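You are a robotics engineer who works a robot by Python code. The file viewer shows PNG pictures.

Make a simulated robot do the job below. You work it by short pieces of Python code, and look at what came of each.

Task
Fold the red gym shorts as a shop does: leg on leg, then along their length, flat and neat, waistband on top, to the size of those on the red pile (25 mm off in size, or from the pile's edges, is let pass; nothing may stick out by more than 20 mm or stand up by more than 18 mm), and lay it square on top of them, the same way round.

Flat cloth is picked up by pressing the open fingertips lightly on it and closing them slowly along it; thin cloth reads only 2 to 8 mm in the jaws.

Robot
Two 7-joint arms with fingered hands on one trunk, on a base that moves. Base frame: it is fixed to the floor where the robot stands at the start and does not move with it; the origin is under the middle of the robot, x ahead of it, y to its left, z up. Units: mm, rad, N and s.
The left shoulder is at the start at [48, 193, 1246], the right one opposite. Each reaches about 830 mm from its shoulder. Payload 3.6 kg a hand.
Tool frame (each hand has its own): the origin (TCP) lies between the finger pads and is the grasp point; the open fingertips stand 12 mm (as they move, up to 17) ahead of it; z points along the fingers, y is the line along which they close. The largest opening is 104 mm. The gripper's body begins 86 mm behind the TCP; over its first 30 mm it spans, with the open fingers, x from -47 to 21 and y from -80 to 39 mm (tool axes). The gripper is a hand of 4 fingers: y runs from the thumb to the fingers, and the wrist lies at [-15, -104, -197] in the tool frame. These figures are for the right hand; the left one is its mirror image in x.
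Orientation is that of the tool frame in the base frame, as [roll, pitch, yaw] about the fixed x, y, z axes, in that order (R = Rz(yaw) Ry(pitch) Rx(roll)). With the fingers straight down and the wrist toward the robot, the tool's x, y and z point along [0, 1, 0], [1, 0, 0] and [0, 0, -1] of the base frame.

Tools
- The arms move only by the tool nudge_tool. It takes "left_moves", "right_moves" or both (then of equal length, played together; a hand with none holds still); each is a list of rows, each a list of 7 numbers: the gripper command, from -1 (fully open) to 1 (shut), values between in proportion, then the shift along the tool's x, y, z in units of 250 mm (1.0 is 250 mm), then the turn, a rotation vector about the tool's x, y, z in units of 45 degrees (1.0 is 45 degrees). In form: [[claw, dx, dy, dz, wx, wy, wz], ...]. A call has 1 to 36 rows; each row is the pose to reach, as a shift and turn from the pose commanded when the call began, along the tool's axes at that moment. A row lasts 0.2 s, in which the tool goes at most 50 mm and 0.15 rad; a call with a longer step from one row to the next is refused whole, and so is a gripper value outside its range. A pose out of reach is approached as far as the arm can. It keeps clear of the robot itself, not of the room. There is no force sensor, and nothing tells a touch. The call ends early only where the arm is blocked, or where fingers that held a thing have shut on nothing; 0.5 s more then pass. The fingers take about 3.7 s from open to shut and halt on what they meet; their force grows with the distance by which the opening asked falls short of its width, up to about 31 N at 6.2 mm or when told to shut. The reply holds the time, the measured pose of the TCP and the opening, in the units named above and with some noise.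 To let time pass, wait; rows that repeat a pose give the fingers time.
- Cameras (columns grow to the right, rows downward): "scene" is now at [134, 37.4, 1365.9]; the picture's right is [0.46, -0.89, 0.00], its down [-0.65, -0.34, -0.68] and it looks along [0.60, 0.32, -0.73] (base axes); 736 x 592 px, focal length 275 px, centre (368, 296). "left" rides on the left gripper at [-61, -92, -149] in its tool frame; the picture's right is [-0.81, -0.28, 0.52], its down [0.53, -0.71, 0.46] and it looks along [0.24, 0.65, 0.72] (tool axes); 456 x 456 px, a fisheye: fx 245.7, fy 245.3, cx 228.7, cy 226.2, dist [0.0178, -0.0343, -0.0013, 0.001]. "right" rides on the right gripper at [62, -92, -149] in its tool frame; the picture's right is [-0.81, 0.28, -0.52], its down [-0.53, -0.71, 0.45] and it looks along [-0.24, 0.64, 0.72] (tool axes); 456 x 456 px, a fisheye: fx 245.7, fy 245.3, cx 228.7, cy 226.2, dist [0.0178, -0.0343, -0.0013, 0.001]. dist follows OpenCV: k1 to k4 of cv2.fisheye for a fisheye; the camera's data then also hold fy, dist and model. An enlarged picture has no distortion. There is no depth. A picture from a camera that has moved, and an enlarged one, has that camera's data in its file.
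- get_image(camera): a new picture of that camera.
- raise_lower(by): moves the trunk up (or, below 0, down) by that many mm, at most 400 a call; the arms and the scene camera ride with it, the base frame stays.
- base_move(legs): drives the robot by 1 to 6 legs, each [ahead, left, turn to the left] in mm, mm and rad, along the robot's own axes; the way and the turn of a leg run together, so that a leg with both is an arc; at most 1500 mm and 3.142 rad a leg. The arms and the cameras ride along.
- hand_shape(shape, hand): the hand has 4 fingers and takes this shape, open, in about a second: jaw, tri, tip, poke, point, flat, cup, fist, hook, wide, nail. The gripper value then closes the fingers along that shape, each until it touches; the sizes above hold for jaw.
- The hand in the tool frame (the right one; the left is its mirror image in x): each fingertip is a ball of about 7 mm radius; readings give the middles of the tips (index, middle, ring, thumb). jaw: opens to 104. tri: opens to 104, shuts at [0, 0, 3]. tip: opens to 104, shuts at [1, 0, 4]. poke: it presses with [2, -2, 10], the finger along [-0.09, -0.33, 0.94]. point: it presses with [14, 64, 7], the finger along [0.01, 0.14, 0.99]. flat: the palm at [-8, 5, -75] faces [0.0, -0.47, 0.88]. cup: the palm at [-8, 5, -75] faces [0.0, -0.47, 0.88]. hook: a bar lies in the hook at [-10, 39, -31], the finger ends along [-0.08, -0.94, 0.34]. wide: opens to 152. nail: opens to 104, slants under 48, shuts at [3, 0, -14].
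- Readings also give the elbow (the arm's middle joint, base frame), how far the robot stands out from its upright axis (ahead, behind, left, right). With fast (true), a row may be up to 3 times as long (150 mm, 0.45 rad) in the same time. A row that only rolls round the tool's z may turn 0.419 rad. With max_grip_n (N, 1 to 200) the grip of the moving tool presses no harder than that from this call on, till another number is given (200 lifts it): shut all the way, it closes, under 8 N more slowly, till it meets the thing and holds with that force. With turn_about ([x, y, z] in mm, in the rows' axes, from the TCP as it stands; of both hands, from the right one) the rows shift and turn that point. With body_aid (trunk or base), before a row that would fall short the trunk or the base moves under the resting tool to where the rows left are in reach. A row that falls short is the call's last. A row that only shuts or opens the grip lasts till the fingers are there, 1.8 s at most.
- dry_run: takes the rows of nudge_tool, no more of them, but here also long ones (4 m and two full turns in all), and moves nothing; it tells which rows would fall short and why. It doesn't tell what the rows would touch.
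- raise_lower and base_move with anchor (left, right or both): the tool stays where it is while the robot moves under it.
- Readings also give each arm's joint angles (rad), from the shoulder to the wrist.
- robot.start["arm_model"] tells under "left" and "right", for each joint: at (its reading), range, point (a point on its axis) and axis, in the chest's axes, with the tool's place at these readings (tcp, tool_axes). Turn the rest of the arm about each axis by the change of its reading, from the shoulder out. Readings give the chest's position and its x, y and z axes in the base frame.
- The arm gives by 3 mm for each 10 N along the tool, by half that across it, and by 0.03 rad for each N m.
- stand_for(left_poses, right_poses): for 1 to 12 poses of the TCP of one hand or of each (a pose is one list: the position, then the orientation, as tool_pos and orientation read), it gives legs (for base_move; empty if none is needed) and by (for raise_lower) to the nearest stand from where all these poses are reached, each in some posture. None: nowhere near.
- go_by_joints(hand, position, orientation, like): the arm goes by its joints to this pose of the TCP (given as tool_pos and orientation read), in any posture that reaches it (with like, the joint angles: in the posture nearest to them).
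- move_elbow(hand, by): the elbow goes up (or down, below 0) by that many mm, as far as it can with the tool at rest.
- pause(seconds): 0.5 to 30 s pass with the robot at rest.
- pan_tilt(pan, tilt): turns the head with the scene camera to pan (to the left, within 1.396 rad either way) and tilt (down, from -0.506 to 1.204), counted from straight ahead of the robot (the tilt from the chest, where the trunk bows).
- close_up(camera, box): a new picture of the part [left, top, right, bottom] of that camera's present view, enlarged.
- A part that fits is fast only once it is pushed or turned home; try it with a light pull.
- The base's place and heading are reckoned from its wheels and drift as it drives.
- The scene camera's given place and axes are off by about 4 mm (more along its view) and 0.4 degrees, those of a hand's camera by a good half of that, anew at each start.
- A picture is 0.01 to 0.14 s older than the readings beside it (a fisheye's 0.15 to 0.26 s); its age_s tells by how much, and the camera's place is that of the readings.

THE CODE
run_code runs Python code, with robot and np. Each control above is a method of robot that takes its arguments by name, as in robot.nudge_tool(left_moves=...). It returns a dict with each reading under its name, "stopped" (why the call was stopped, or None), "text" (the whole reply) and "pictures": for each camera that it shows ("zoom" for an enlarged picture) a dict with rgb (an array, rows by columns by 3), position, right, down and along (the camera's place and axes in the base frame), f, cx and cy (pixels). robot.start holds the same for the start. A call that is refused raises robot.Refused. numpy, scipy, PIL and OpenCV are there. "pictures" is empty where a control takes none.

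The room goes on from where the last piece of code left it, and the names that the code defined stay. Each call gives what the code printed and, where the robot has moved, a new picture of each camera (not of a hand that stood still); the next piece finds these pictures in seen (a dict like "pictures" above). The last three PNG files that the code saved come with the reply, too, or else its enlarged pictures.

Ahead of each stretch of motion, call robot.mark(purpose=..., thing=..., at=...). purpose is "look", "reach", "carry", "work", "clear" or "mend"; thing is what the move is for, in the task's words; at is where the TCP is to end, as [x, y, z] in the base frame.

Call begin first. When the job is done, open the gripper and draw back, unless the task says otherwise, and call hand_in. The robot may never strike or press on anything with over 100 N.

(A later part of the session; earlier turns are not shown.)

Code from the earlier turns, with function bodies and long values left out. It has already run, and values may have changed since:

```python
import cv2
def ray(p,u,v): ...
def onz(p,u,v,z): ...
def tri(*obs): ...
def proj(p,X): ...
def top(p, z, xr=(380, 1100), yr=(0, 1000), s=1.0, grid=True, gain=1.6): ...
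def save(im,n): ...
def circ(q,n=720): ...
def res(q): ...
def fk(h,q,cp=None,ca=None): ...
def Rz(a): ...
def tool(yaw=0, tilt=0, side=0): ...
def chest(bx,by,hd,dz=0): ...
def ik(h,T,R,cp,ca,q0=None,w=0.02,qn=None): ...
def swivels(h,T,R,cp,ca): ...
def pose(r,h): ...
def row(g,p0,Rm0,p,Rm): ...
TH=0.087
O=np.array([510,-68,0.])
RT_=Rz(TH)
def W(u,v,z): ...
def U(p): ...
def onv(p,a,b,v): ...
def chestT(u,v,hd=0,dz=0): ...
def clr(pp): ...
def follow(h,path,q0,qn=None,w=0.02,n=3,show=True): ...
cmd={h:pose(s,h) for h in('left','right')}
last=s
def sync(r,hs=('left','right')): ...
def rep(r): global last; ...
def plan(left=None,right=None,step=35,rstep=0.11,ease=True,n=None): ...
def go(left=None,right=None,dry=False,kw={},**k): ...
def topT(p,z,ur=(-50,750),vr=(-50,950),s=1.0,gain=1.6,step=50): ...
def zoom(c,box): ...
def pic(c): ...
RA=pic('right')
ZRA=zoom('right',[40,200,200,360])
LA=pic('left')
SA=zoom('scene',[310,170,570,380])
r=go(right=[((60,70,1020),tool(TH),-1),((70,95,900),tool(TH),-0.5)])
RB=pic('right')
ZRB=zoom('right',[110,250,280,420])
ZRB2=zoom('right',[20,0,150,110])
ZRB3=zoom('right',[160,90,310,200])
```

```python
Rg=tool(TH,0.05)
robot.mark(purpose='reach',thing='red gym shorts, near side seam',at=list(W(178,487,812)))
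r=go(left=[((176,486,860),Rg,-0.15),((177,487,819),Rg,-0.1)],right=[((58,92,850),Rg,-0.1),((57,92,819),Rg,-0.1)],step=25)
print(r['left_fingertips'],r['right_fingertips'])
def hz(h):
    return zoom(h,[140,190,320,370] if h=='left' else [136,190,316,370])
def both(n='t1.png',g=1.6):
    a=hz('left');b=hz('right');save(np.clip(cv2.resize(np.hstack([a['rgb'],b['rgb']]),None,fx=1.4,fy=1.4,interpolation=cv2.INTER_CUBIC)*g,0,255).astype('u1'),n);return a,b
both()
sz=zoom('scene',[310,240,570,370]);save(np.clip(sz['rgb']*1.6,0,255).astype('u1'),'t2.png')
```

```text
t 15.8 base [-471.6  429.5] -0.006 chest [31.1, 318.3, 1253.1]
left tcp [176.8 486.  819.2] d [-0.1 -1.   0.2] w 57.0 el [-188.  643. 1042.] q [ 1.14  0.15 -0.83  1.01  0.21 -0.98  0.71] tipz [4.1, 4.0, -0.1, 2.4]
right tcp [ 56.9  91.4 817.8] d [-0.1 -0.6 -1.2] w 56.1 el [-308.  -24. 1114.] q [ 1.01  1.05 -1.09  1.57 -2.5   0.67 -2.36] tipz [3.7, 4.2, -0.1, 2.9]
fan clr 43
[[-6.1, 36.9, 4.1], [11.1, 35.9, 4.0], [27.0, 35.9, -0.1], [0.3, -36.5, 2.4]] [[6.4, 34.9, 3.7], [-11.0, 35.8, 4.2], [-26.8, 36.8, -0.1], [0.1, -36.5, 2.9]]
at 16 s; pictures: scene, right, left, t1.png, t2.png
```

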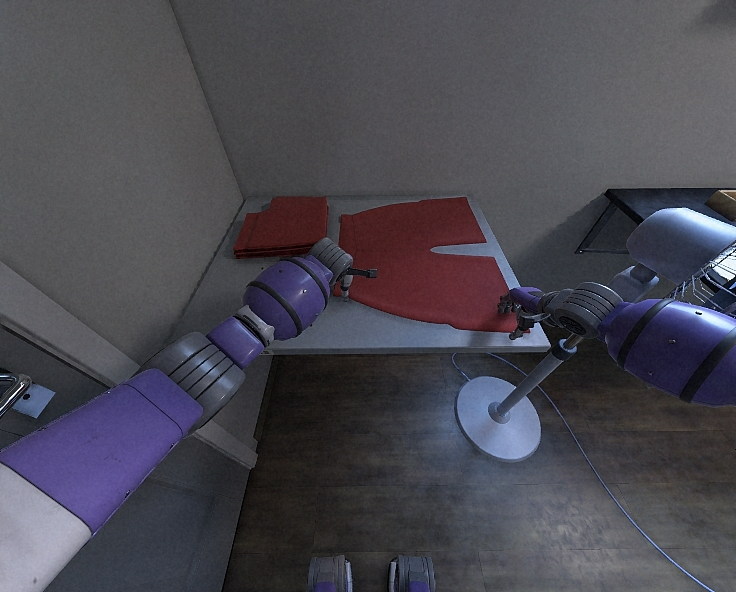

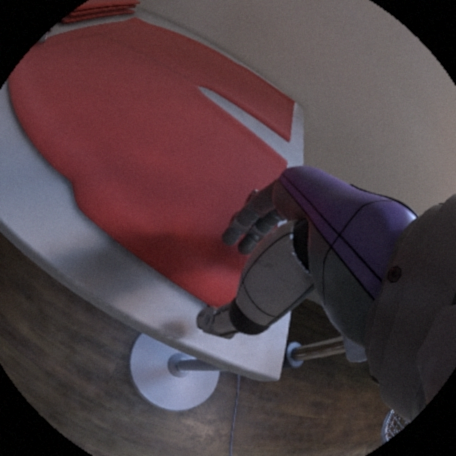

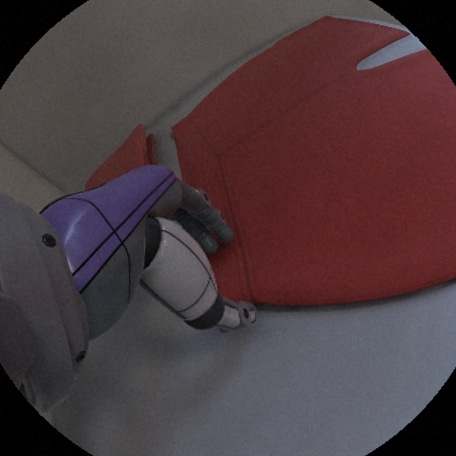

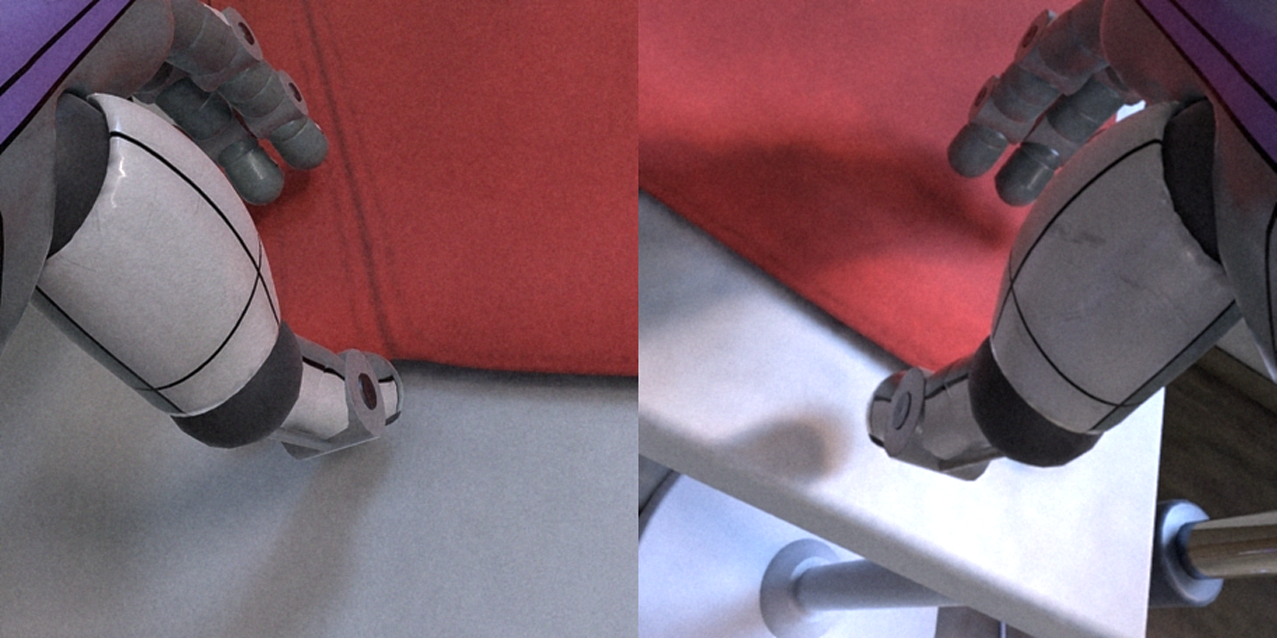

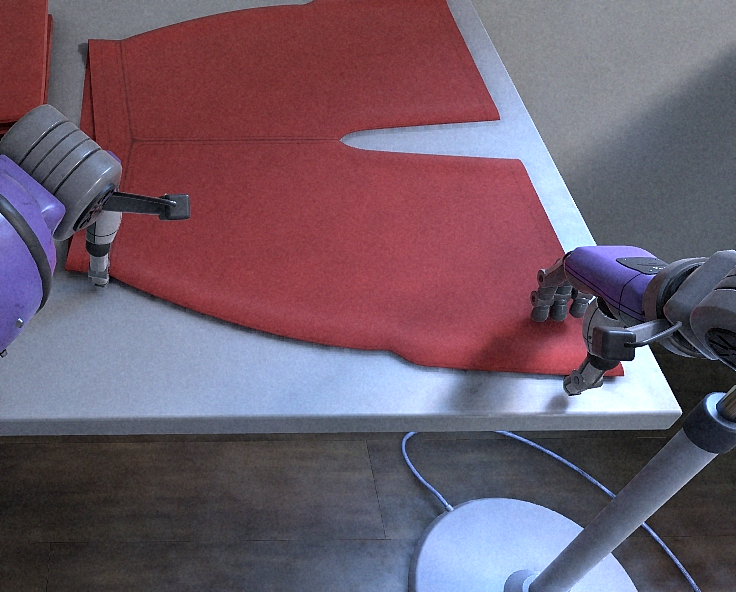

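```python
SP=zoom('scene',[222,180,342,275]);save(np.clip(SP['rgb']*2,0,255).astype('u1'),'t2.png')
save(topT(SP,850,ur=(250,700),vr=(480,920),s=2,gain=2.2,step=20),'t3.png')
r=go(left=[((177,487,809),Rg,-0.1)],right=[((57,92,809),Rg,-0.1)],step=5,ease=False)
print(r['left_fingertips'],r['right_fingertips'])
both()
```

```text
t 16.7 base [-471.7  429.5] -0.006 chest [29.6, 318.5, 1253.4]
left tcp [177.1 486.  813.7] d [ 0.2 -1.   4.7] w 57.0 el [-187.  640. 1042.] q [ 1.14  0.14 -0.83  0.98  0.21 -0.96  0.71] tipz [4.7, 4.0, -0.1, 2.4]
right tcp [ 57.2  91.7 813.4] d [ 0.2 -0.3  4.4] w 56.4 el [-307.  -22. 1111.] q [ 1.    1.04 -1.09  1.55 -2.5   0.66 -2.36] tipz [3.7, 4.2, -0.1, 3.7]
fan clr 43
[[-6.3, 35.1, 4.7], [11.1, 35.9, 4.0], [27.0, 35.9, -0.1], [0.3, -36.5, 2.4]] [[6.4, 34.9, 3.7], [-11.0, 35.8, 4.2], [-26.8, 36.8, -0.1], [-0.2, -36.0, 3.7]]
at 17 s; pictures: scene, right, left, t2.png, t3.png, t1.png
```

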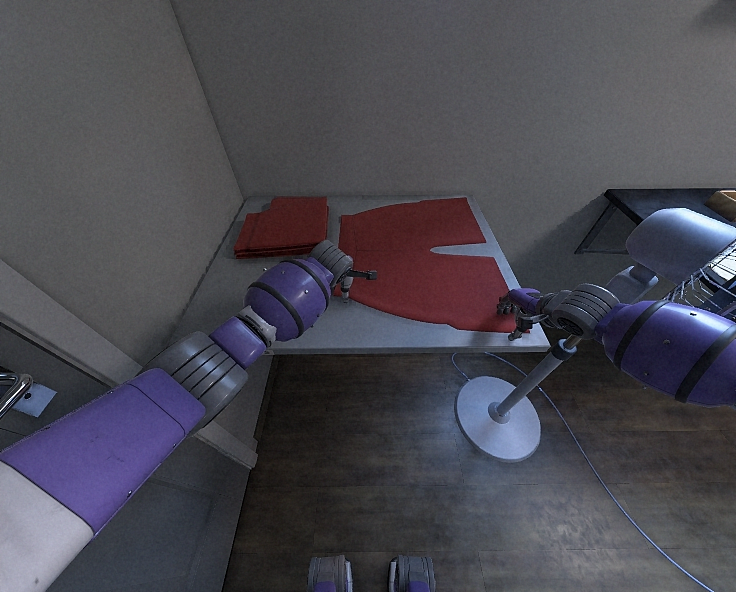

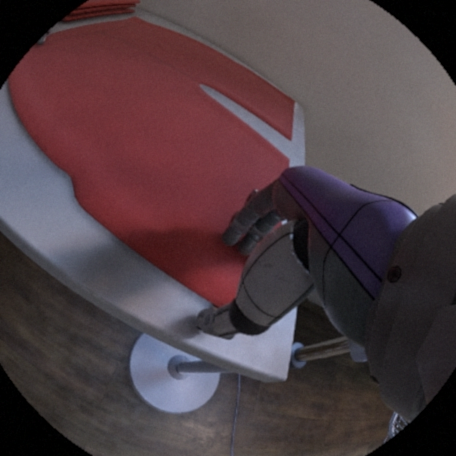

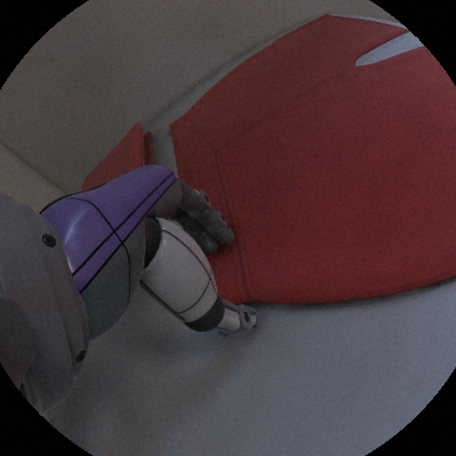

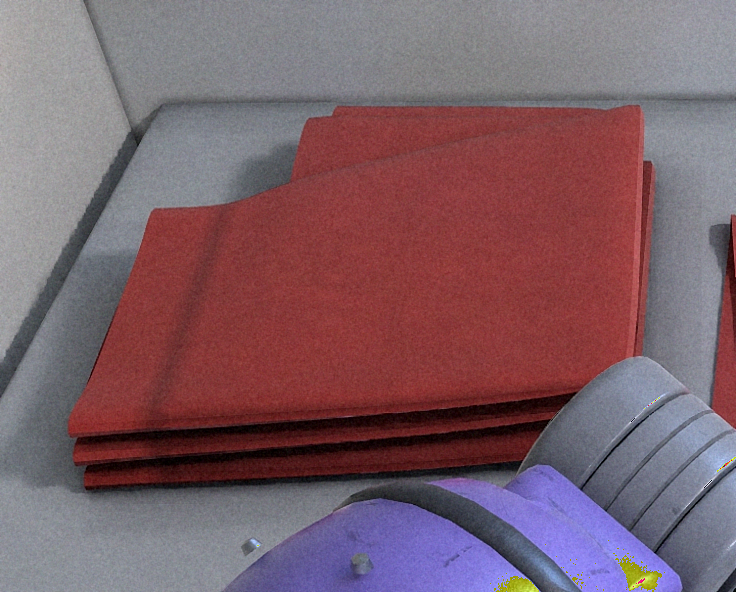

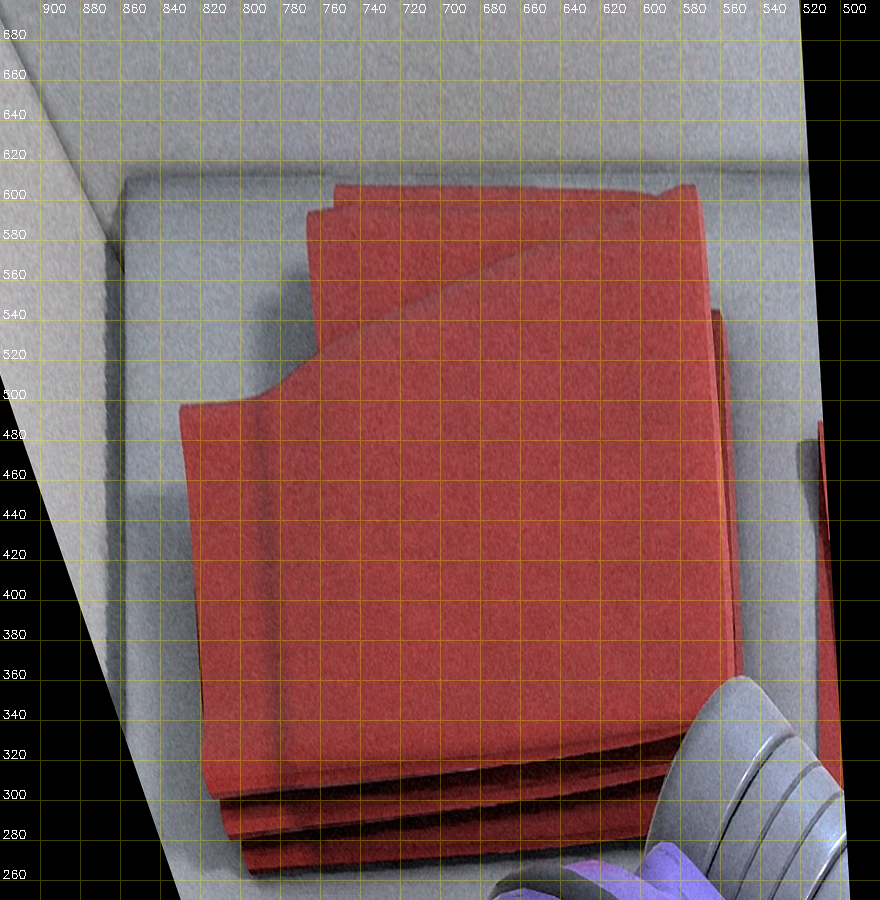

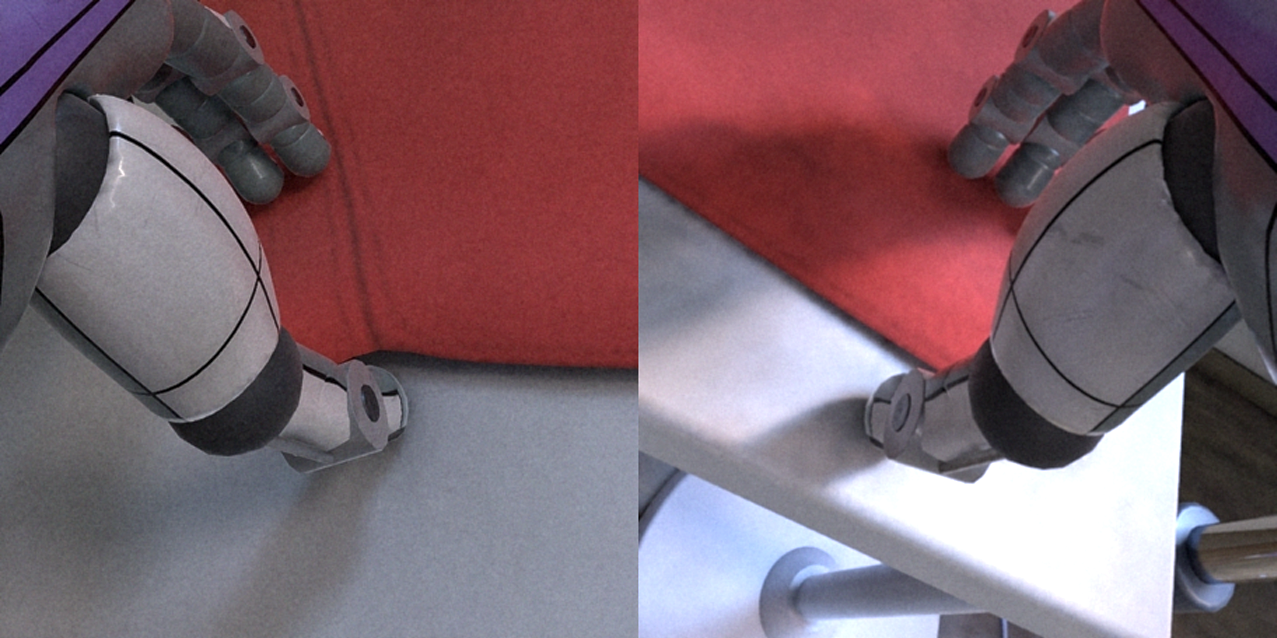

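```python
r=go(left=[((177,487,811.5),Rg,0.0),((177,487,811.5),Rg,1)],right=[((57,92,811.5),Rg,0.0),((57,92,811.5),Rg,1)],ease=False,n=13)
print(r['left_fingertips'],r['right_fingertips'])
both()
sz=zoom('scene',[310,240,570,370]);save(np.clip(sz['rgb']*1.6,0,255).astype('u1'),'t2.png')
```

```text
t 25.5 base [-471.7  429.5] -0.006 chest [30.4, 318.5, 1253.1]
left tcp [176.9 486.3 813.2] d [-0.  -0.7  1.7] w 7.4 el [-188.  641. 1041.] q [ 1.14  0.14 -0.83  0.99  0.2  -0.96  0.71] tipz [2.5, 2.3, 0.9, -0.2]
right tcp [ 57.2  91.5 813. ] d [ 0.2 -0.5  1.5] w 5.5 el [-308.  -22. 1111.] q [ 1.    1.04 -1.09  1.56 -2.51  0.65 -2.35] tipz [4.4, 2.6, 1.2, 0.1]
fan clr 44
[[-2.6, 11.6, 2.5], [11.4, 9.2, 2.3], [26.8, 6.0, 0.9], [-0.3, -2.7, -0.2]] [[5.5, 10.7, 4.4], [-10.7, 9.8, 2.6], [-27.5, 6.2, 1.2], [0.5, -2.8, 0.1]]
at 26 s; pictures: scene, right, left, t1.png, t2.png
```

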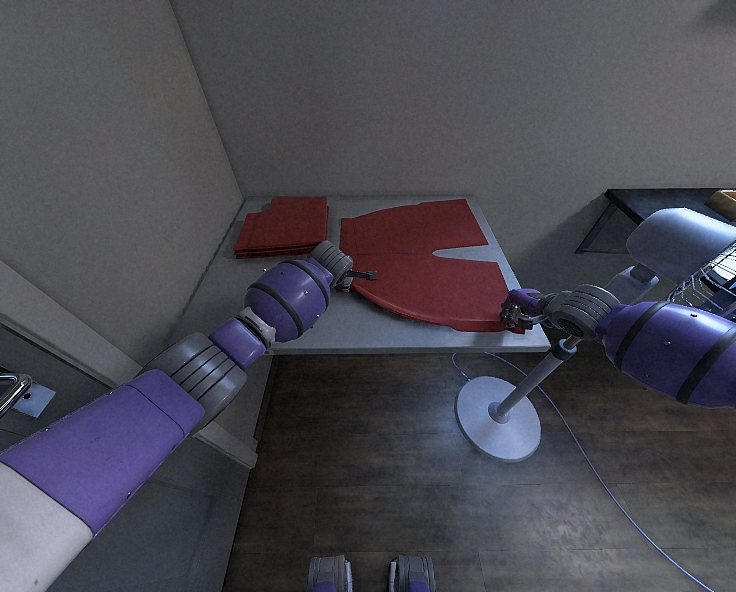

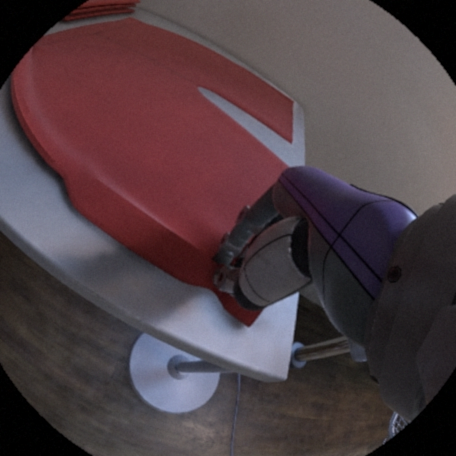

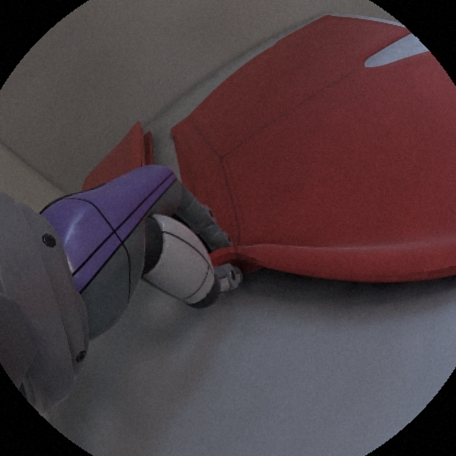

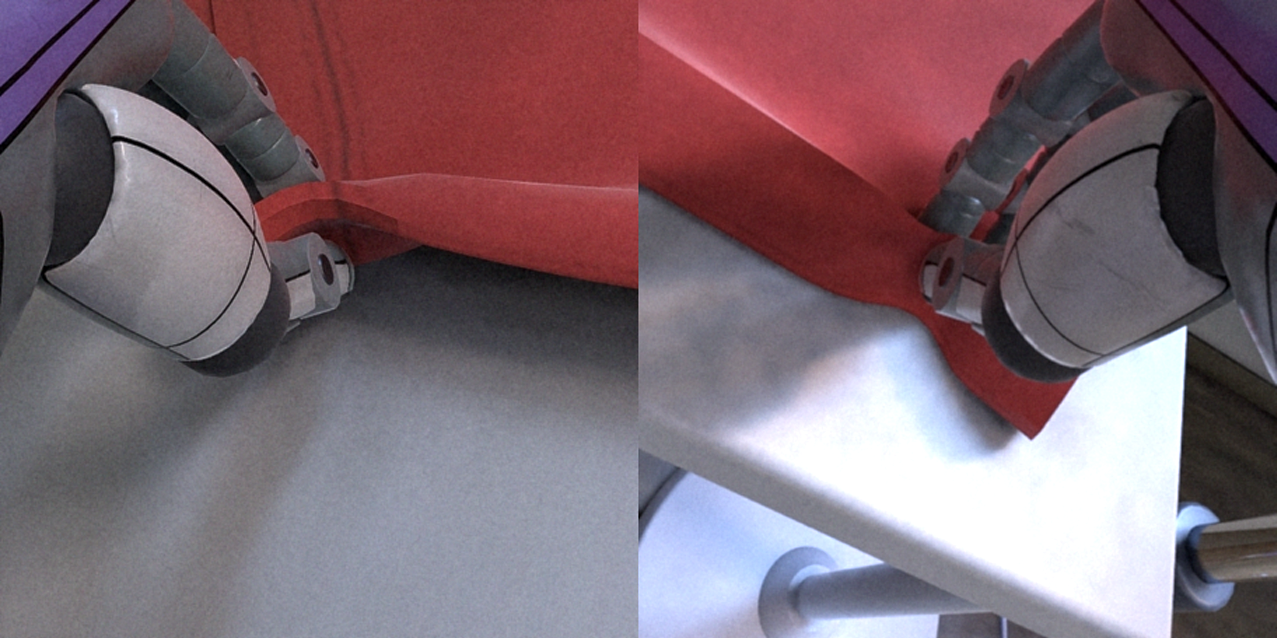

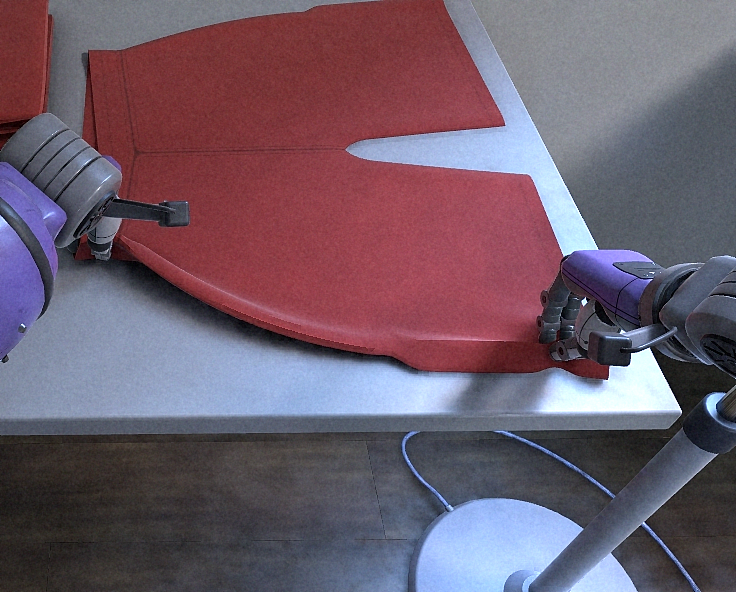

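```python
qL=np.array(last['left_joint angles']);qR=np.array(last['right_joint angles'])
B=(-471.6,429.5,0)
for sh in (0,70):
    follow('left',[(B,(177,487,812),Rg),(B,(60,490,845),Rg),(B,(-45,487+sh,850),Rg),(B,(-10,487+sh,930),Rg),(B,(60,487+sh,965),Rg)],qL)
    follow('right',[(B,(57,92,812),Rg),(B,(-60,95,845),Rg),(B,(-165,92+sh,850),Rg),(B,(-110,92+sh,980),Rg),(B,(20,92+sh,1070),Rg)],qR)
    print()
SB=zoom('scene',[310,170,570,380]);save(topT(SB,805),'t1.png')
```

```text
l (-471.6, 429.5, 0) [177 487 812] e 0 el [-188.  640. 1041.] fan 515 q [ 1.14  0.13 -0.83  0.97  0.2  -0.95  0.71] m 0.53
l (-471.6, 429.5, 0) [ 60 490 845] e 0 el [-256.  709.  997.] fan 501 q [ 0.88  0.35 -0.84  1.69  0.11 -1.32  0.86] m 0.68
l (-471.6, 429.5, 0) [-45 487 850] e 0 el [-314.  738.  977.] fan 500 q [ 0.68  0.45 -0.89  2.08 -0.02 -1.5   0.97] m 0.44
l (-471.6, 429.5, 0) [-10 487 930] e 0 el [-264.  723.  998.] fan 503 q [ 0.86  0.4  -0.8   2.11  0.13 -1.69  0.88] m 0.32
l (-471.6, 429.5, 0) [ 60 487 965] e 0 el [-217.  702. 1026.] fan 505 q [ 1.04  0.33 -0.74  1.89  0.23 -1.65  0.79] m 0.35
r (-471.6, 429.5, 0) [ 57  92 812] e 0 el [-307.  -22. 1112.] fan 44 q [ 1.    1.05 -1.09  1.56 -2.51  0.65 -2.35] m 0.36
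r (-471.6, 429.5, 0) [-60  95 845] e 0 el [-380.  -66. 1178.] fan 57 q [ 0.75  1.39 -1.05  2.05 -2.79  0.68 -1.94] m 0.07
r (-471.6, 429.5, 0) [-165   92  850] e 0 el [-517.  -48. 1150.] fan 117 q [-0.63  1.12  0.29  2.31 -2.83  0.72 -2.25] m 0.03
r (-471.6, 429.5, 0) [-110   92  980] e 0 el [-475.  -67. 1185.] fan 151 q [-0.61  1.26  0.75  2.42 -2.32  1.01 -2.38] m 0.09
r (-471.6, 429.5, 0) [  20   92 1070] e 0 el [-346.  -64. 1286.] fan 132 q [-0.53  1.78  0.85  2.03 -1.95  0.93 -2.35] m 0.49

l (-471.6, 429.5, 0) [177 487 812] e 0 el [-188.  640. 1041.] fan 515 q [ 1.14  0.13 -0.83  0.97  0.2  -0.95  0.71] m 0.53
l (-471.6, 429.5, 0) [ 60 490 845] e 0 el [-256.  709.  997.] fan 501 q [ 0.88  0.35 -0.84  1.69  0.11 -1.32  0.86] m 0.68
l (-471.6, 429.5, 0) [-45 557 850] e 0 el [-338.  796. 1001.] fan 523 q [ 0.61  0.66 -0.78  2.14  0.1  -1.38  0.95] m 0.37
l (-471.6, 429.5, 0) [-10 557 930] e 0 el [-288.  787. 1018.] fan 573 q [ 0.81  0.62 -0.7   2.18  0.28 -1.58  0.87] m 0.33
l (-471.6, 429.5, 0) [ 60 557 965] e 0 el [-237.  763. 1039.] fan 575 q [ 1.01  0.53 -0.68  1.95  0.38 -1.57  0.76] m 0.44
r (-471.6, 429.5, 0) [ 57  92 812] e 0 el [-307.  -22. 1112.] fan 44 q [ 1.    1.05 -1.09  1.56 -2.51  0.65 -2.35] m 0.36
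r (-471.6, 429.5, 0) [-60  95 845] e 0 el [-380.  -66. 1178.] fan 57 q [ 0.75  1.39 -1.05  2.05 -2.79  0.68 -1.94] m 0.07
r (-471.6, 429.5, 0) [-165  162  850] e 0 el [-558.   76. 1012.] fan 135 q [-0.27  0.52  0.15  2.42 -2.83  1.1  -2.81] m 0.03
r (-471.6, 429.5, 0) [-110  162  980] e 14 el [-404.  105.  962.] fan 187 q [ 0.32  0.41  0.29  2.48 -2.6   1.81 -2.97] m 0.03
r (-471.6, 429.5, 0) [  20  162 1070] e 0 el [-251.  103. 1022.] fan 130 q [ 0.91  0.44  0.04  2.13 -2.67  1.95 -2.93] m 0.05
at 26 s; pictures: t1.png
```

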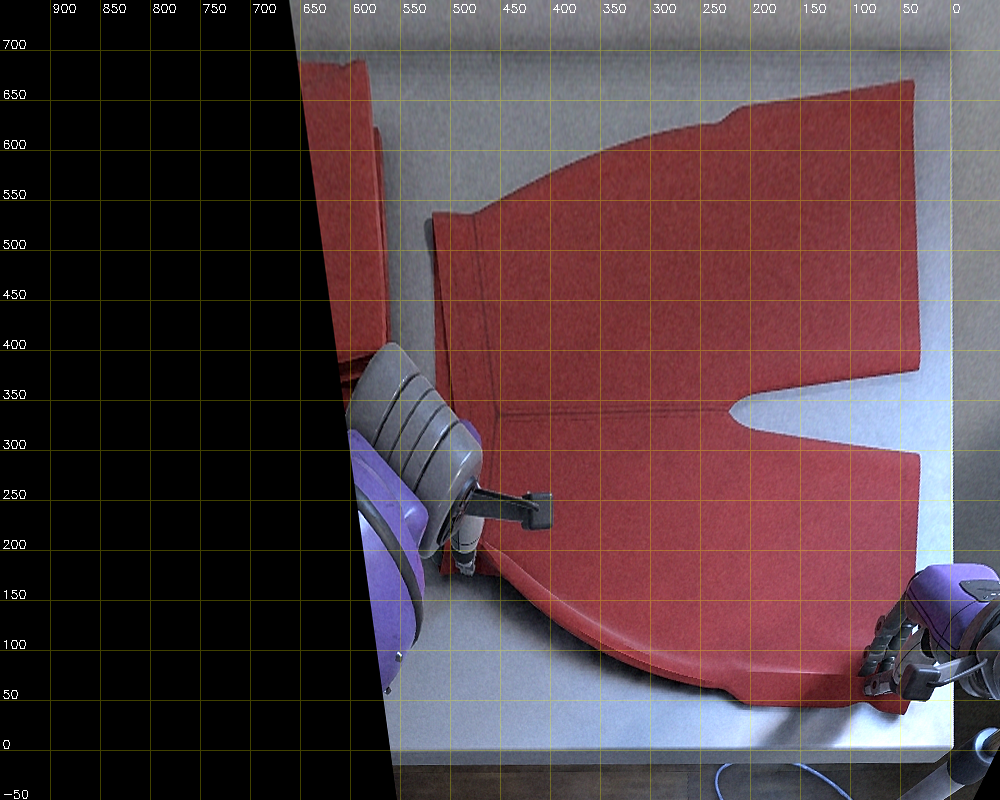

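```python
robot.mark(purpose='work',thing='red gym shorts, fold leg on leg',at=list(W(-90,92,890)))
r=go(left=[((140,487,835),Rg,1),((22,487,870),Rg,1)],right=[((22,92,840),Rg,1),((-88,92,890),Rg,1)],step=22)
SB=zoom('scene',[290,190,600,420]);save(topT(SB,805,ur=(-150,650)),'t1.png');both('t2.png')
```

```text
t 28.4 base [-471.7  429.5] -0.006 chest [31.1, 318.3, 1253.1]
left tcp [ 21.6 486.7 870.1] d [-0.4 -0.4  0.1] w 2.1 el [-266.  724.  997.] q [ 0.85  0.42 -0.86  1.9   0.11 -1.46  0.92] tipz [3.7, 2.2, 0.9, 0.7]
right tcp [-87.9  91.8 889.6] d [ 0.2 -0.2 -0.4] w 1.8 el [-402.  -77. 1223.] q [ 0.76  1.55 -1.04  2.22 -2.76  0.7  -1.88] tipz [5.4, 2.4, 1.5, 0.1]
fan clr 115
at 29 s; pictures: scene, right, left, t1.png, t2.png
```

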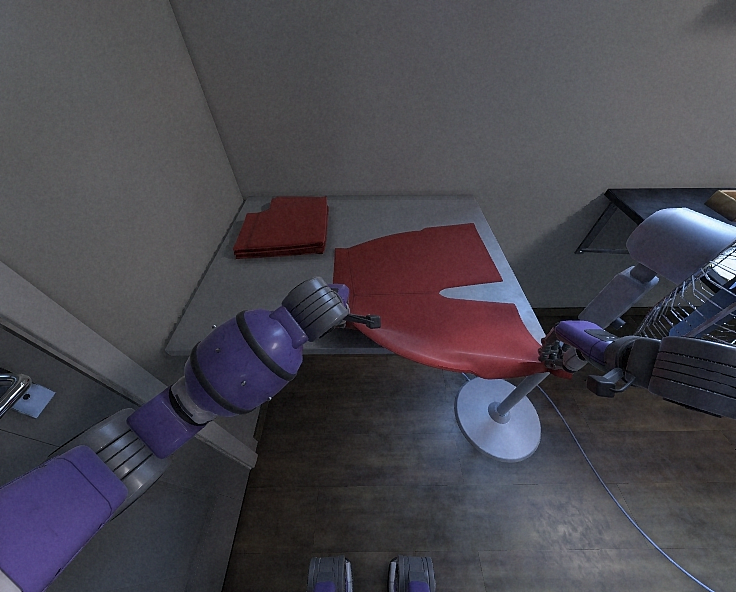

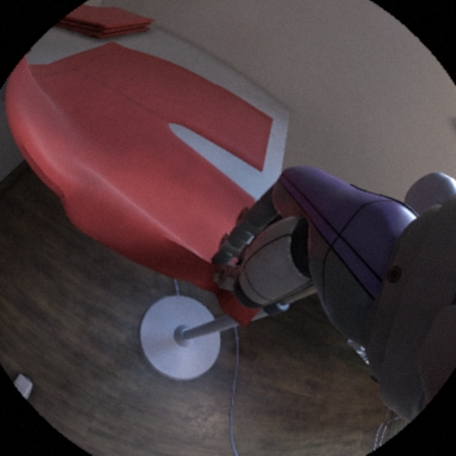

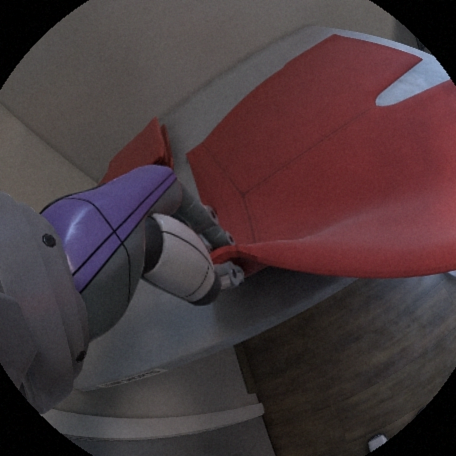

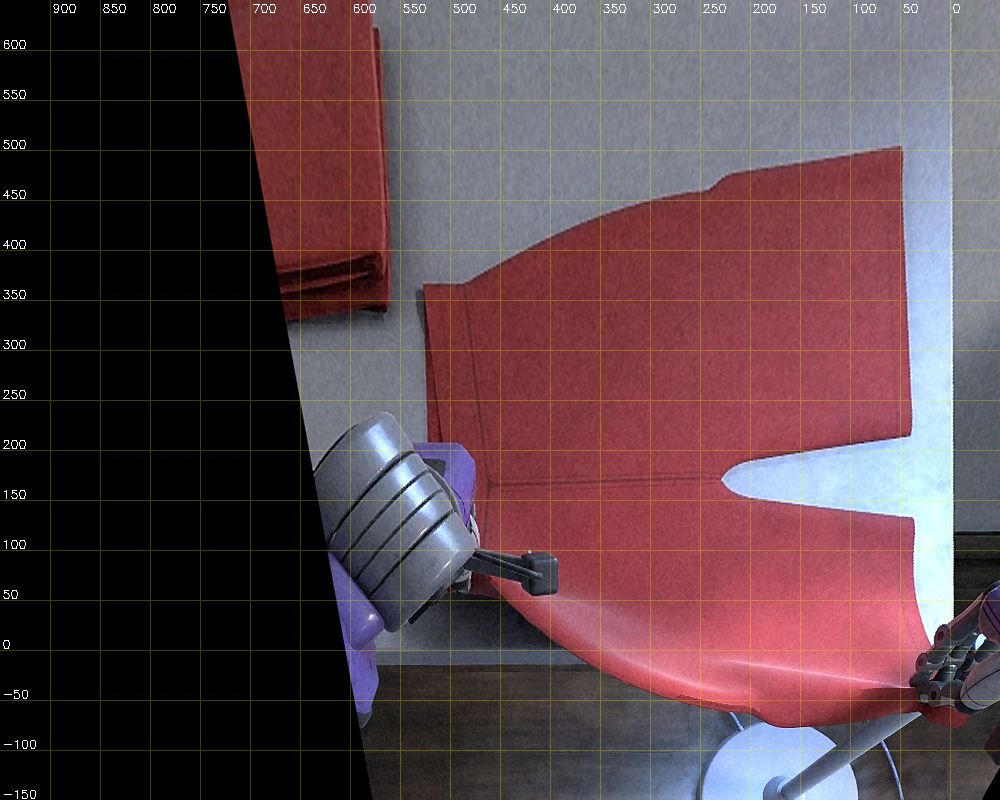

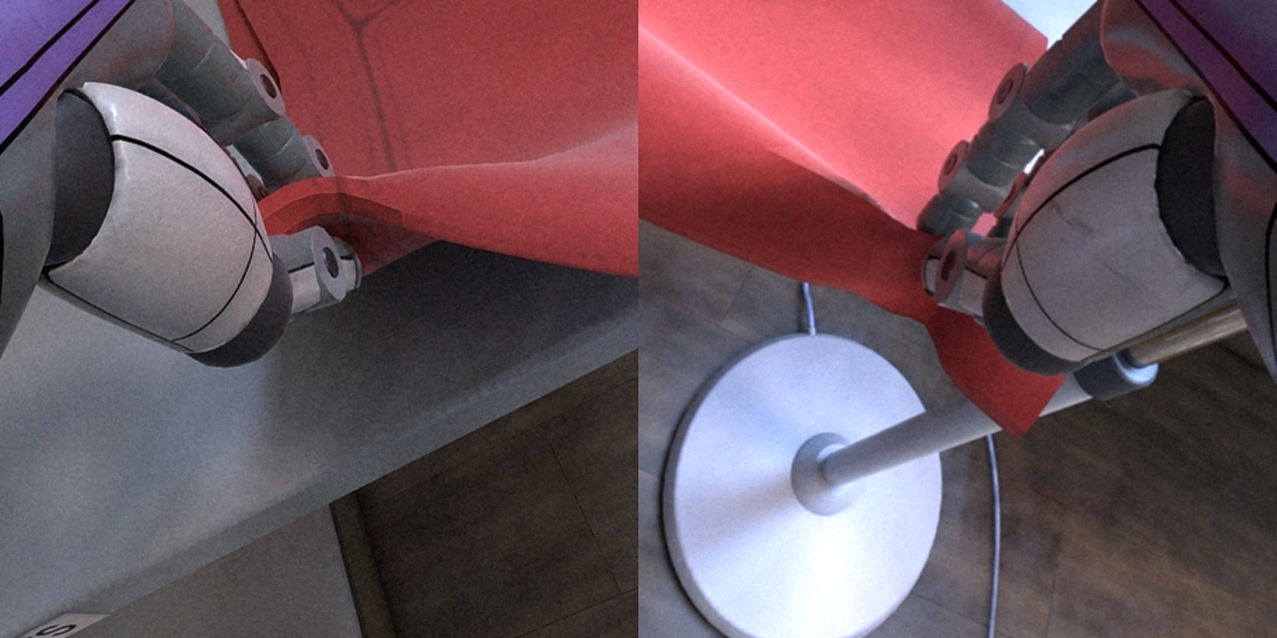

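```python
qL=np.array(last['left_joint angles']);qR=np.array(last['right_joint angles'])
B2=(-240,440,0)
Rv=tool(TH,0.0)
for ap in ((60,92,1040),(120,92,1050),(170,92,1050)):
    a2=(ap[0]+230,92,ap[2])
    follow('right',[(B,(-88,92,890),Rg),(B,(-40,92,990),Rg),(B,ap,Rv),(B2,a2,Rv),(B2,(410,92,830),Rv)],qR,n=5);print()
ap=(170,92,1050)
follow('right',[(B,(-88,92,890),Rg),(B,(-40,92,990),Rg),(B,ap,Rv),((-350,440,0),ap,Rv),(B2,ap,Rv),(B2,(410,92,830),Rv)],qR,n=5);print()
follow('left',[(B,(22,487,870),Rg),(B,(50,487,920),Rg),(B,(100,487,940),Rv),(B2,(300,487,940),Rv),(B2,(295,487,830),Rv)],qL)
```

```text
r (-471.6, 429.5, 0) [-88  92 890] e 0 el [-401.  -76. 1227.] fan 115 q [ 0.76  1.56 -1.04  2.22 -2.76  0.69 -1.87] m 0.1
r (-471.6, 429.5, 0) [-40  92 990] e 0 el [-394.  -76. 1236.] fan 113 q [ 0.96  1.56 -0.83  2.22 -2.26  0.89 -2.24] m 0.3
r (-471.6, 429.5, 0) [  60   92 1040] e 0 el [-301.  -43. 1178.] fan 82 q [ 1.27  1.17 -0.78  1.83 -2.09  1.24 -2.58] m 0.42
r (-240, 440, 0) [ 290   92 1040] e 0 el [ -75.  -36. 1180.] fan -16 q [ 1.26  1.19 -0.77  1.82 -2.07  1.22 -2.61] m 0.39
r (-240, 440, 0) [410  92 830] e 0 el [  27.   73. 1107.] fan -20 q [ 1.3   0.67 -1.06  0.85 -2.1   0.69 -2.97] m 0.03

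r (-471.6, 429.5, 0) [-88  92 890] e 0 el [-401.  -76. 1227.] fan 115 q [ 0.76  1.56 -1.04  2.22 -2.76  0.69 -1.87] m 0.1
r (-471.6, 429.5, 0) [-40  92 990] e 0 el [-394.  -76. 1236.] fan 113 q [ 0.96  1.56 -0.83  2.22 -2.26  0.89 -2.24] m 0.3
r (-471.6, 429.5, 0) [ 120   92 1050] e 0 el [-249.  -12. 1171.] fan 66 q [ 1.41  0.99 -0.82  1.56 -2.12  1.28 -2.72] m 0.29
r (-240, 440, 0) [ 350   92 1050] e 0 el [ -22.   -5. 1172.] fan 1 q [ 1.41  1.   -0.82  1.55 -2.1   1.26 -2.74] m 0.26
r (-240, 440, 0) [410  92 830] e 0 el [  27.   73. 1107.] fan 13 q [ 1.3   0.67 -1.06  0.85 -2.1   0.69 -2.97] m 0.03

r (-471.6, 429.5, 0) [-88  92 890] e 0 el [-401.  -76. 1227.] fan 115 q [ 0.76  1.56 -1.04  2.22 -2.76  0.69 -1.87] m 0.1
r (-471.6, 429.5, 0) [-40  92 990] e 0 el [-394.  -76. 1236.] fan 113 q [ 0.96  1.56 -0.83  2.22 -2.26  0.89 -2.24] m 0.3
r (-471.6, 429.5, 0) [ 170   92 1050] e 0 el [-209.   20. 1175.] fan 62 q [ 1.52  0.83 -0.86  1.29 -2.14  1.24 -2.84] m 0.16
r (-240, 440, 0) [ 400   92 1050] e 0 el [  19.   28. 1176.] fan 30 q [ 1.52  0.85 -0.86  1.27 -2.13  1.24 -2.86] m 0.14
r (-240, 440, 0) [410  92 830] e 0 el [  27.   73. 1107.] fan 53 q [ 1.3   0.67 -1.06  0.85 -2.1   0.69 -2.97] m 0.03

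r (-471.6, 429.5, 0) [-88  92 890] e 0 el [-401.  -76. 1227.] fan 115 q [ 0.76  1.56 -1.04  2.22 -2.76  0.69 -1.87] m 0.1
r (-471.6, 429.5, 0) [-40  92 990] e 0 el [-394.  -76. 1236.] fan 113 q [ 0.96  1.56 -0.83  2.22 -2.26  0.89 -2.24] m 0.3
r (-471.6, 429.5, 0) [ 170   92 1050] e 0 el [-209.   20. 1175.] fan 62 q [ 1.52  0.83 -0.86  1.29 -2.14  1.24 -2.84] m 0.16
r (-350, 440, 0) [ 170   92 1050] e 0 el [-193.  -41. 1191.] fan 32 q [ 1.29  1.24 -0.8   1.86 -2.04  1.22 -2.59] m 0.42
r (-240, 440, 0) [ 170   92 1050] e 0 el [-186.  -66. 1265.] fan 32 q [ 1.17  1.66 -0.86  2.26 -1.97  1.   -2.38] m 0.25
r (-240, 440, 0) [410  92 830] e 0 el [  27.   73. 1107.] fan -23 q [ 1.3   0.67 -1.06  0.85 -2.1   0.69 -2.97] m 0.03

l (-471.6, 429.5, 0) [ 22 487 870] e 0 el [-266.  724.  996.] fan 498 q [ 0.85  0.41 -0.86  1.89  0.11 -1.46  0.91] m 0.55
l (-471.6, 429.5, 0) [ 50 487 920] e 0 el [-235.  715. 1016.] fan 499 q [ 0.97  0.37 -0.81  1.87  0.2  -1.55  0.86] m 0.46
l (-471.6, 429.5, 0) [100 487 940] e 0 el [-199.  694. 1041.] fan 504 q [ 1.12  0.3  -0.77  1.65  0.3  -1.53  0.76] m 0.48
l (-240, 440, 0) [300 487 940] e 0 el [  21.  707. 1031.] fan 522 q [ 1.07  0.31 -0.79  1.78  0.27 -1.6   0.82] m 0.41
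l (-240, 440, 0) [295 487 830] e 0 el [ -13.  706. 1001.] fan 559 q [ 0.92  0.31 -0.87  1.6   0.14 -1.31  0.87] m 0.69
at 29 s; pictures: none, as the robot has not moved
```

```python
SC=pic('scene');zl=zoom('scene',[0,350,90,440]);save(np.clip(zl['rgb']*1.8,0,255).astype('u1'),'t1.png')
B1=(-471.6,485,0);B2=(-265,485,0)
for yw in (0,-0.2):
    Ry_=tool(TH+yw,0.0)
    ap=(145,92,990)
    follow('right',[(B,(-88,92,890),Rg),(B,(-10,92,985),Rg),(B,ap,Ry_),(B1,ap,Ry_),(B2,(351,92,990),Ry_),(B2,(410,92,830),Ry_)],qR,n=6);print()
follow('left',[(B,(22,487,870),Rg),(B,(50,487,900),Rg),(B,(80,487,905),Rv),(B1,(80,487,905),Rv),(B2,(286,487,905),Rv),(B2,(295,487,830),Rv)],qL)
```

```text
r (-471.6, 429.5, 0) [-88  92 890] e 0 el [-401.  -76. 1227.] fan 115 q [ 0.76  1.56 -1.04  2.22 -2.76  0.69 -1.87] m 0.1
r (-471.6, 429.5, 0) [-10  92 985] e 0 el [-371.  -70. 1209.] fan 101 q [ 1.02  1.44 -0.85  2.11 -2.24  0.94 -2.32] m 0.4
r (-471.6, 429.5, 0) [145  92 990] e 0 el [-237.    4. 1152.] fan 52 q [ 1.37  0.91 -0.89  1.41 -2.17  1.13 -2.75] m 0.25
r (-471.6, 485, 0) [145  92 990] e 0 el [-246.   50. 1158.] fan 57 q [ 1.37  0.96 -0.86  1.28 -2.07  1.07 -2.93] m 0.08
r (-265, 485, 0) [351  92 990] e 0 el [ -40.   49. 1158.] fan 45 q [ 1.37  0.96 -0.86  1.29 -2.07  1.07 -2.92] m 0.08
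r (-265, 485, 0) [410  92 830] e 19 el [  30.  124. 1153.] fan 54 q [ 1.59  0.65 -1.79  0.67 -1.57  0.42 -2.97] m 0.03

r (-471.6, 429.5, 0) [-88  92 890] e 0 el [-401.  -76. 1227.] fan 115 q [ 0.76  1.56 -1.04  2.22 -2.76  0.69 -1.87] m 0.1
r (-471.6, 429.5, 0) [-10  92 985] e 0 el [-371.  -70. 1209.] fan 101 q [ 1.02  1.44 -0.85  2.11 -2.24  0.94 -2.32] m 0.4
r (-471.6, 429.5, 0) [145  92 990] e 0 el [-233.    8. 1148.] fan 58 q [ 1.37  0.89 -0.89  1.45 -2.32  1.21 -2.49] m 0.51
r (-471.6, 485, 0) [145  92 990] e 0 el [-244.   52. 1156.] fan 63 q [ 1.36  0.94 -0.87  1.34 -2.23  1.14 -2.64] m 0.36
r (-265, 485, 0) [351  92 990] e 0 el [ -38.   52. 1156.] fan 46 q [ 1.36  0.95 -0.87  1.34 -2.23  1.14 -2.64] m 0.36
r (-265, 485, 0) [410  92 830] e 1 el [  43.  156. 1139.] fan 55 q [ 1.54  0.54 -1.64  0.44 -1.58  0.52 -2.97] m 0.03

l (-471.6, 429.5, 0) [ 22 487 870] e 0 el [-266.  724.  996.] fan 498 q [ 0.85  0.41 -0.86  1.89  0.11 -1.46  0.91] m 0.55
l (-471.6, 429.5, 0) [ 50 487 900] e 0 el [-242.  716. 1010.] fan 499 q [ 0.94  0.38 -0.83  1.84  0.17 -1.49  0.87] m 0.51
l (-471.6, 429.5, 0) [ 80 487 905] e 0 el [-219.  701. 1024.] fan 501 q [ 1.03  0.33 -0.8   1.69  0.25 -1.48  0.8 ] m 0.53
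l (-471.6, 485, 0) [ 80 487 905] e 0 el [-206.  714. 1025.] fan 503 q [ 1.07  0.19 -0.86  1.6   0.18 -1.5   0.85] m 0.5
l (-265, 485, 0) [286 487 905] e 0 el [   0.  714. 1025.] fan 514 q [ 1.07  0.19 -0.87  1.6   0.18 -1.51  0.86] m 0.5
l (-265, 485, 0) [295 487 830] e 0 el [ -14.  706. 1011.] fan 558 q [ 1.01  0.17 -0.91  1.41  0.12 -1.28  0.88] m 0.57
at 29 s; pictures: t1.png
```

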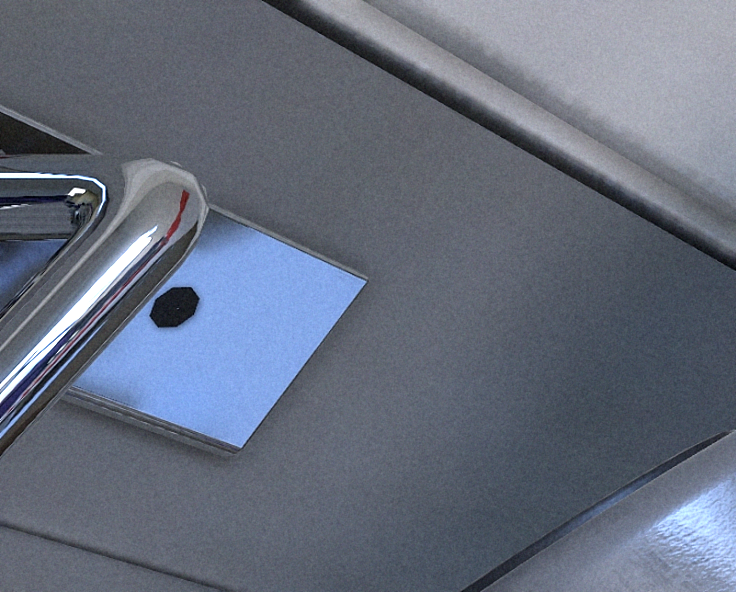

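```python
Rr1=tool(TH-0.12,0.03);Rl1=tool(TH,0.03)
robot.mark(purpose='work',thing='red gym shorts, fold leg on leg',at=list(W(140,92,1005)))
r=go(left=[((45,487,905),Rg,1),((90,487,918),Rl1,1)],right=[((-10,92,985),Rg,1),((140,92,1005),Rr1,1)],step=24)
SB=zoom('scene',[290,170,600,400]);save(np.clip(SB['rgb']*1.6,0,255).astype('u1'),'t1.png')
```

```text
t 32.2 base [-471.6  429.5] -0.006 chest [31.2, 318.4, 1253.0]
left tcp [ 90.  486.2 918. ] d [ 0.1 -0.8  0. ] w 2.1 el [-214.  701. 1029.] q [ 1.05  0.34 -0.8   1.7   0.25 -1.47  0.8 ] tipz [3.7, 2.2, 0.9, 0.7]
right tcp [ 139.9   91.9 1004.6] d [-0.1 -0.1 -0.4] w 1.8 el [-242.   -2. 1154.] q [ 1.37  0.92 -0.89  1.5  -2.27  1.18 -2.56] tipz [5.4, 2.4, 1.5, 0.1]
fan clr 57
at 33 s; pictures: scene, right, left, t1.png
```

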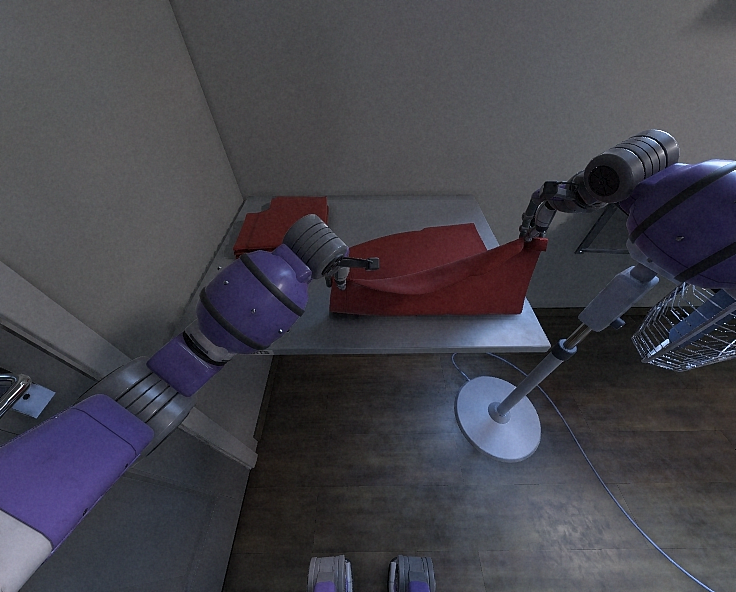

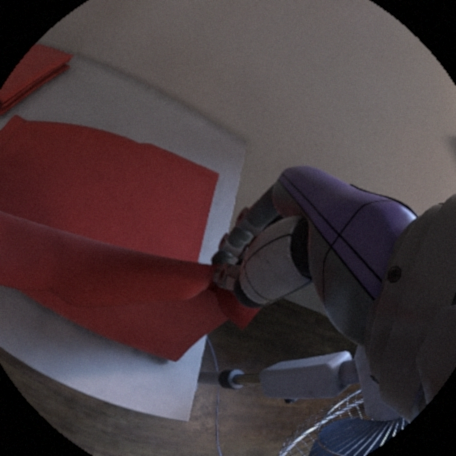

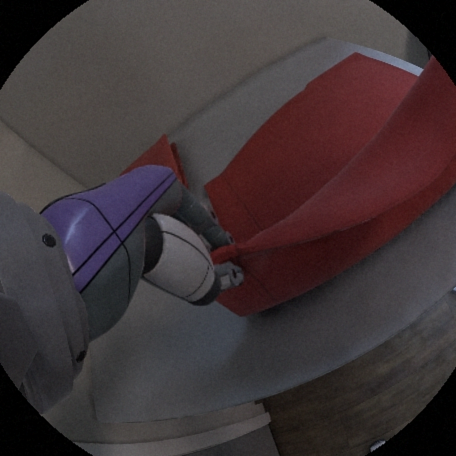

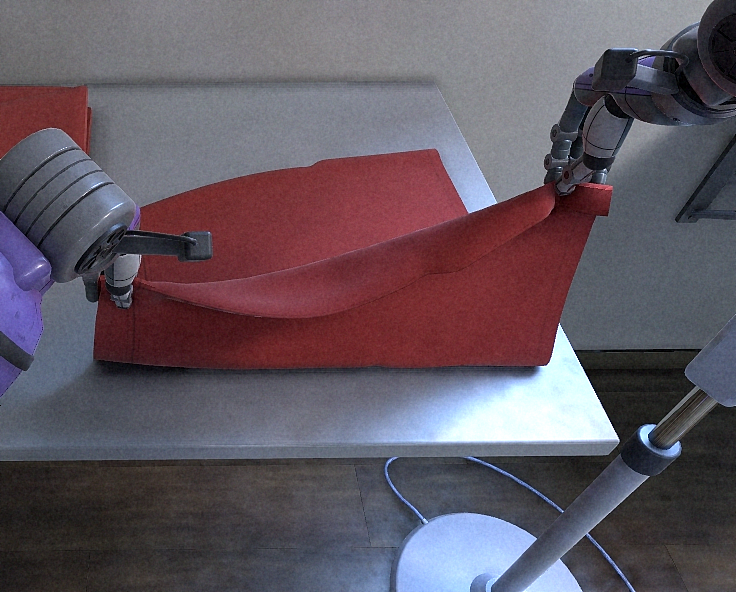

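```python
robot.mark(purpose='work',thing='red gym shorts, fold leg on leg',at=list(W(305,92,1005)))
r=robot.base_move(legs=[[0,65,0.006]],anchor='both');rep(r);sync(r)
qR=np.array(r['right_joint angles']);qL=np.array(r['left_joint angles'])
b=r['robot x, y, heading'];bu,bv,_=U([b[0],b[1],0]);pr=U(cmd['right'][0]);Rr=cmd['right'][1]
follow('right',[((bu,bv,0),pr,Rr),((bu+165,bv,0),pr+[165,0,0],Rr),((bu+165,bv,0),(335,92,915),Rr),((bu+255,bv,0),(425,92,915),Rr),((bu+255,bv,0),(442,92,835),Rr)],qR,n=6)
```

```text
t 35.4 base [-474.3  491.5] 0.004 chest [25.4, 382.7, 1253.0]
left tcp [ 89.8 485.9 917.9] d [-0.1 -1.1 -0.1] w 2.1 el [-200.  713. 1030.] q [ 1.09  0.16 -0.86  1.58  0.16 -1.5   0.86] tipz [4.2, 2.2, 0.9, 0.7]
right tcp [ 139.9   91.1 1004.5] d [ 0.  -0.9 -0.5] w 1.8 el [-256.   48. 1163.] q [ 1.36  1.   -0.86  1.37 -2.15  1.1  -2.74] tipz [5.1, 2.4, 0.8, 0.1]
fan clr 90
r (np.float64(-474.3), np.float64(491.5), 0) [ 140.   91. 1004.] e 0 el [-256.   49. 1163.] fan 91 q [ 1.37  0.99 -0.86  1.36 -2.16  1.1  -2.74] m 0.26
r (np.float64(-309.3), np.float64(491.5), 0) [ 305.   91. 1004.] e 0 el [ -91.   49. 1163.] fan 49 q [ 1.37  0.99 -0.86  1.36 -2.16  1.1  -2.74] m 0.26
r (np.float64(-309.3), np.float64(491.5), 0) [335  92 915] e 0 el [ -65.   84. 1130.] fan 50 q [ 1.31  0.83 -0.9   1.07 -2.2   0.88 -2.84] m 0.17
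r (np.float64(-219.3), np.float64(491.5), 0) [425  92 915] e 0 el [  25.   84. 1130.] fan 69 q [ 1.31  0.83 -0.9   1.07 -2.2   0.88 -2.84] m 0.17
r (np.float64(-219.3), np.float64(491.5), 0) [442  92 835] e 0 el [  60.  125. 1127.] fan 102 q [ 1.42  0.67 -1.29  0.67 -1.89  0.57 -2.97] m 0.03
at 36 s; pictures: scene
```

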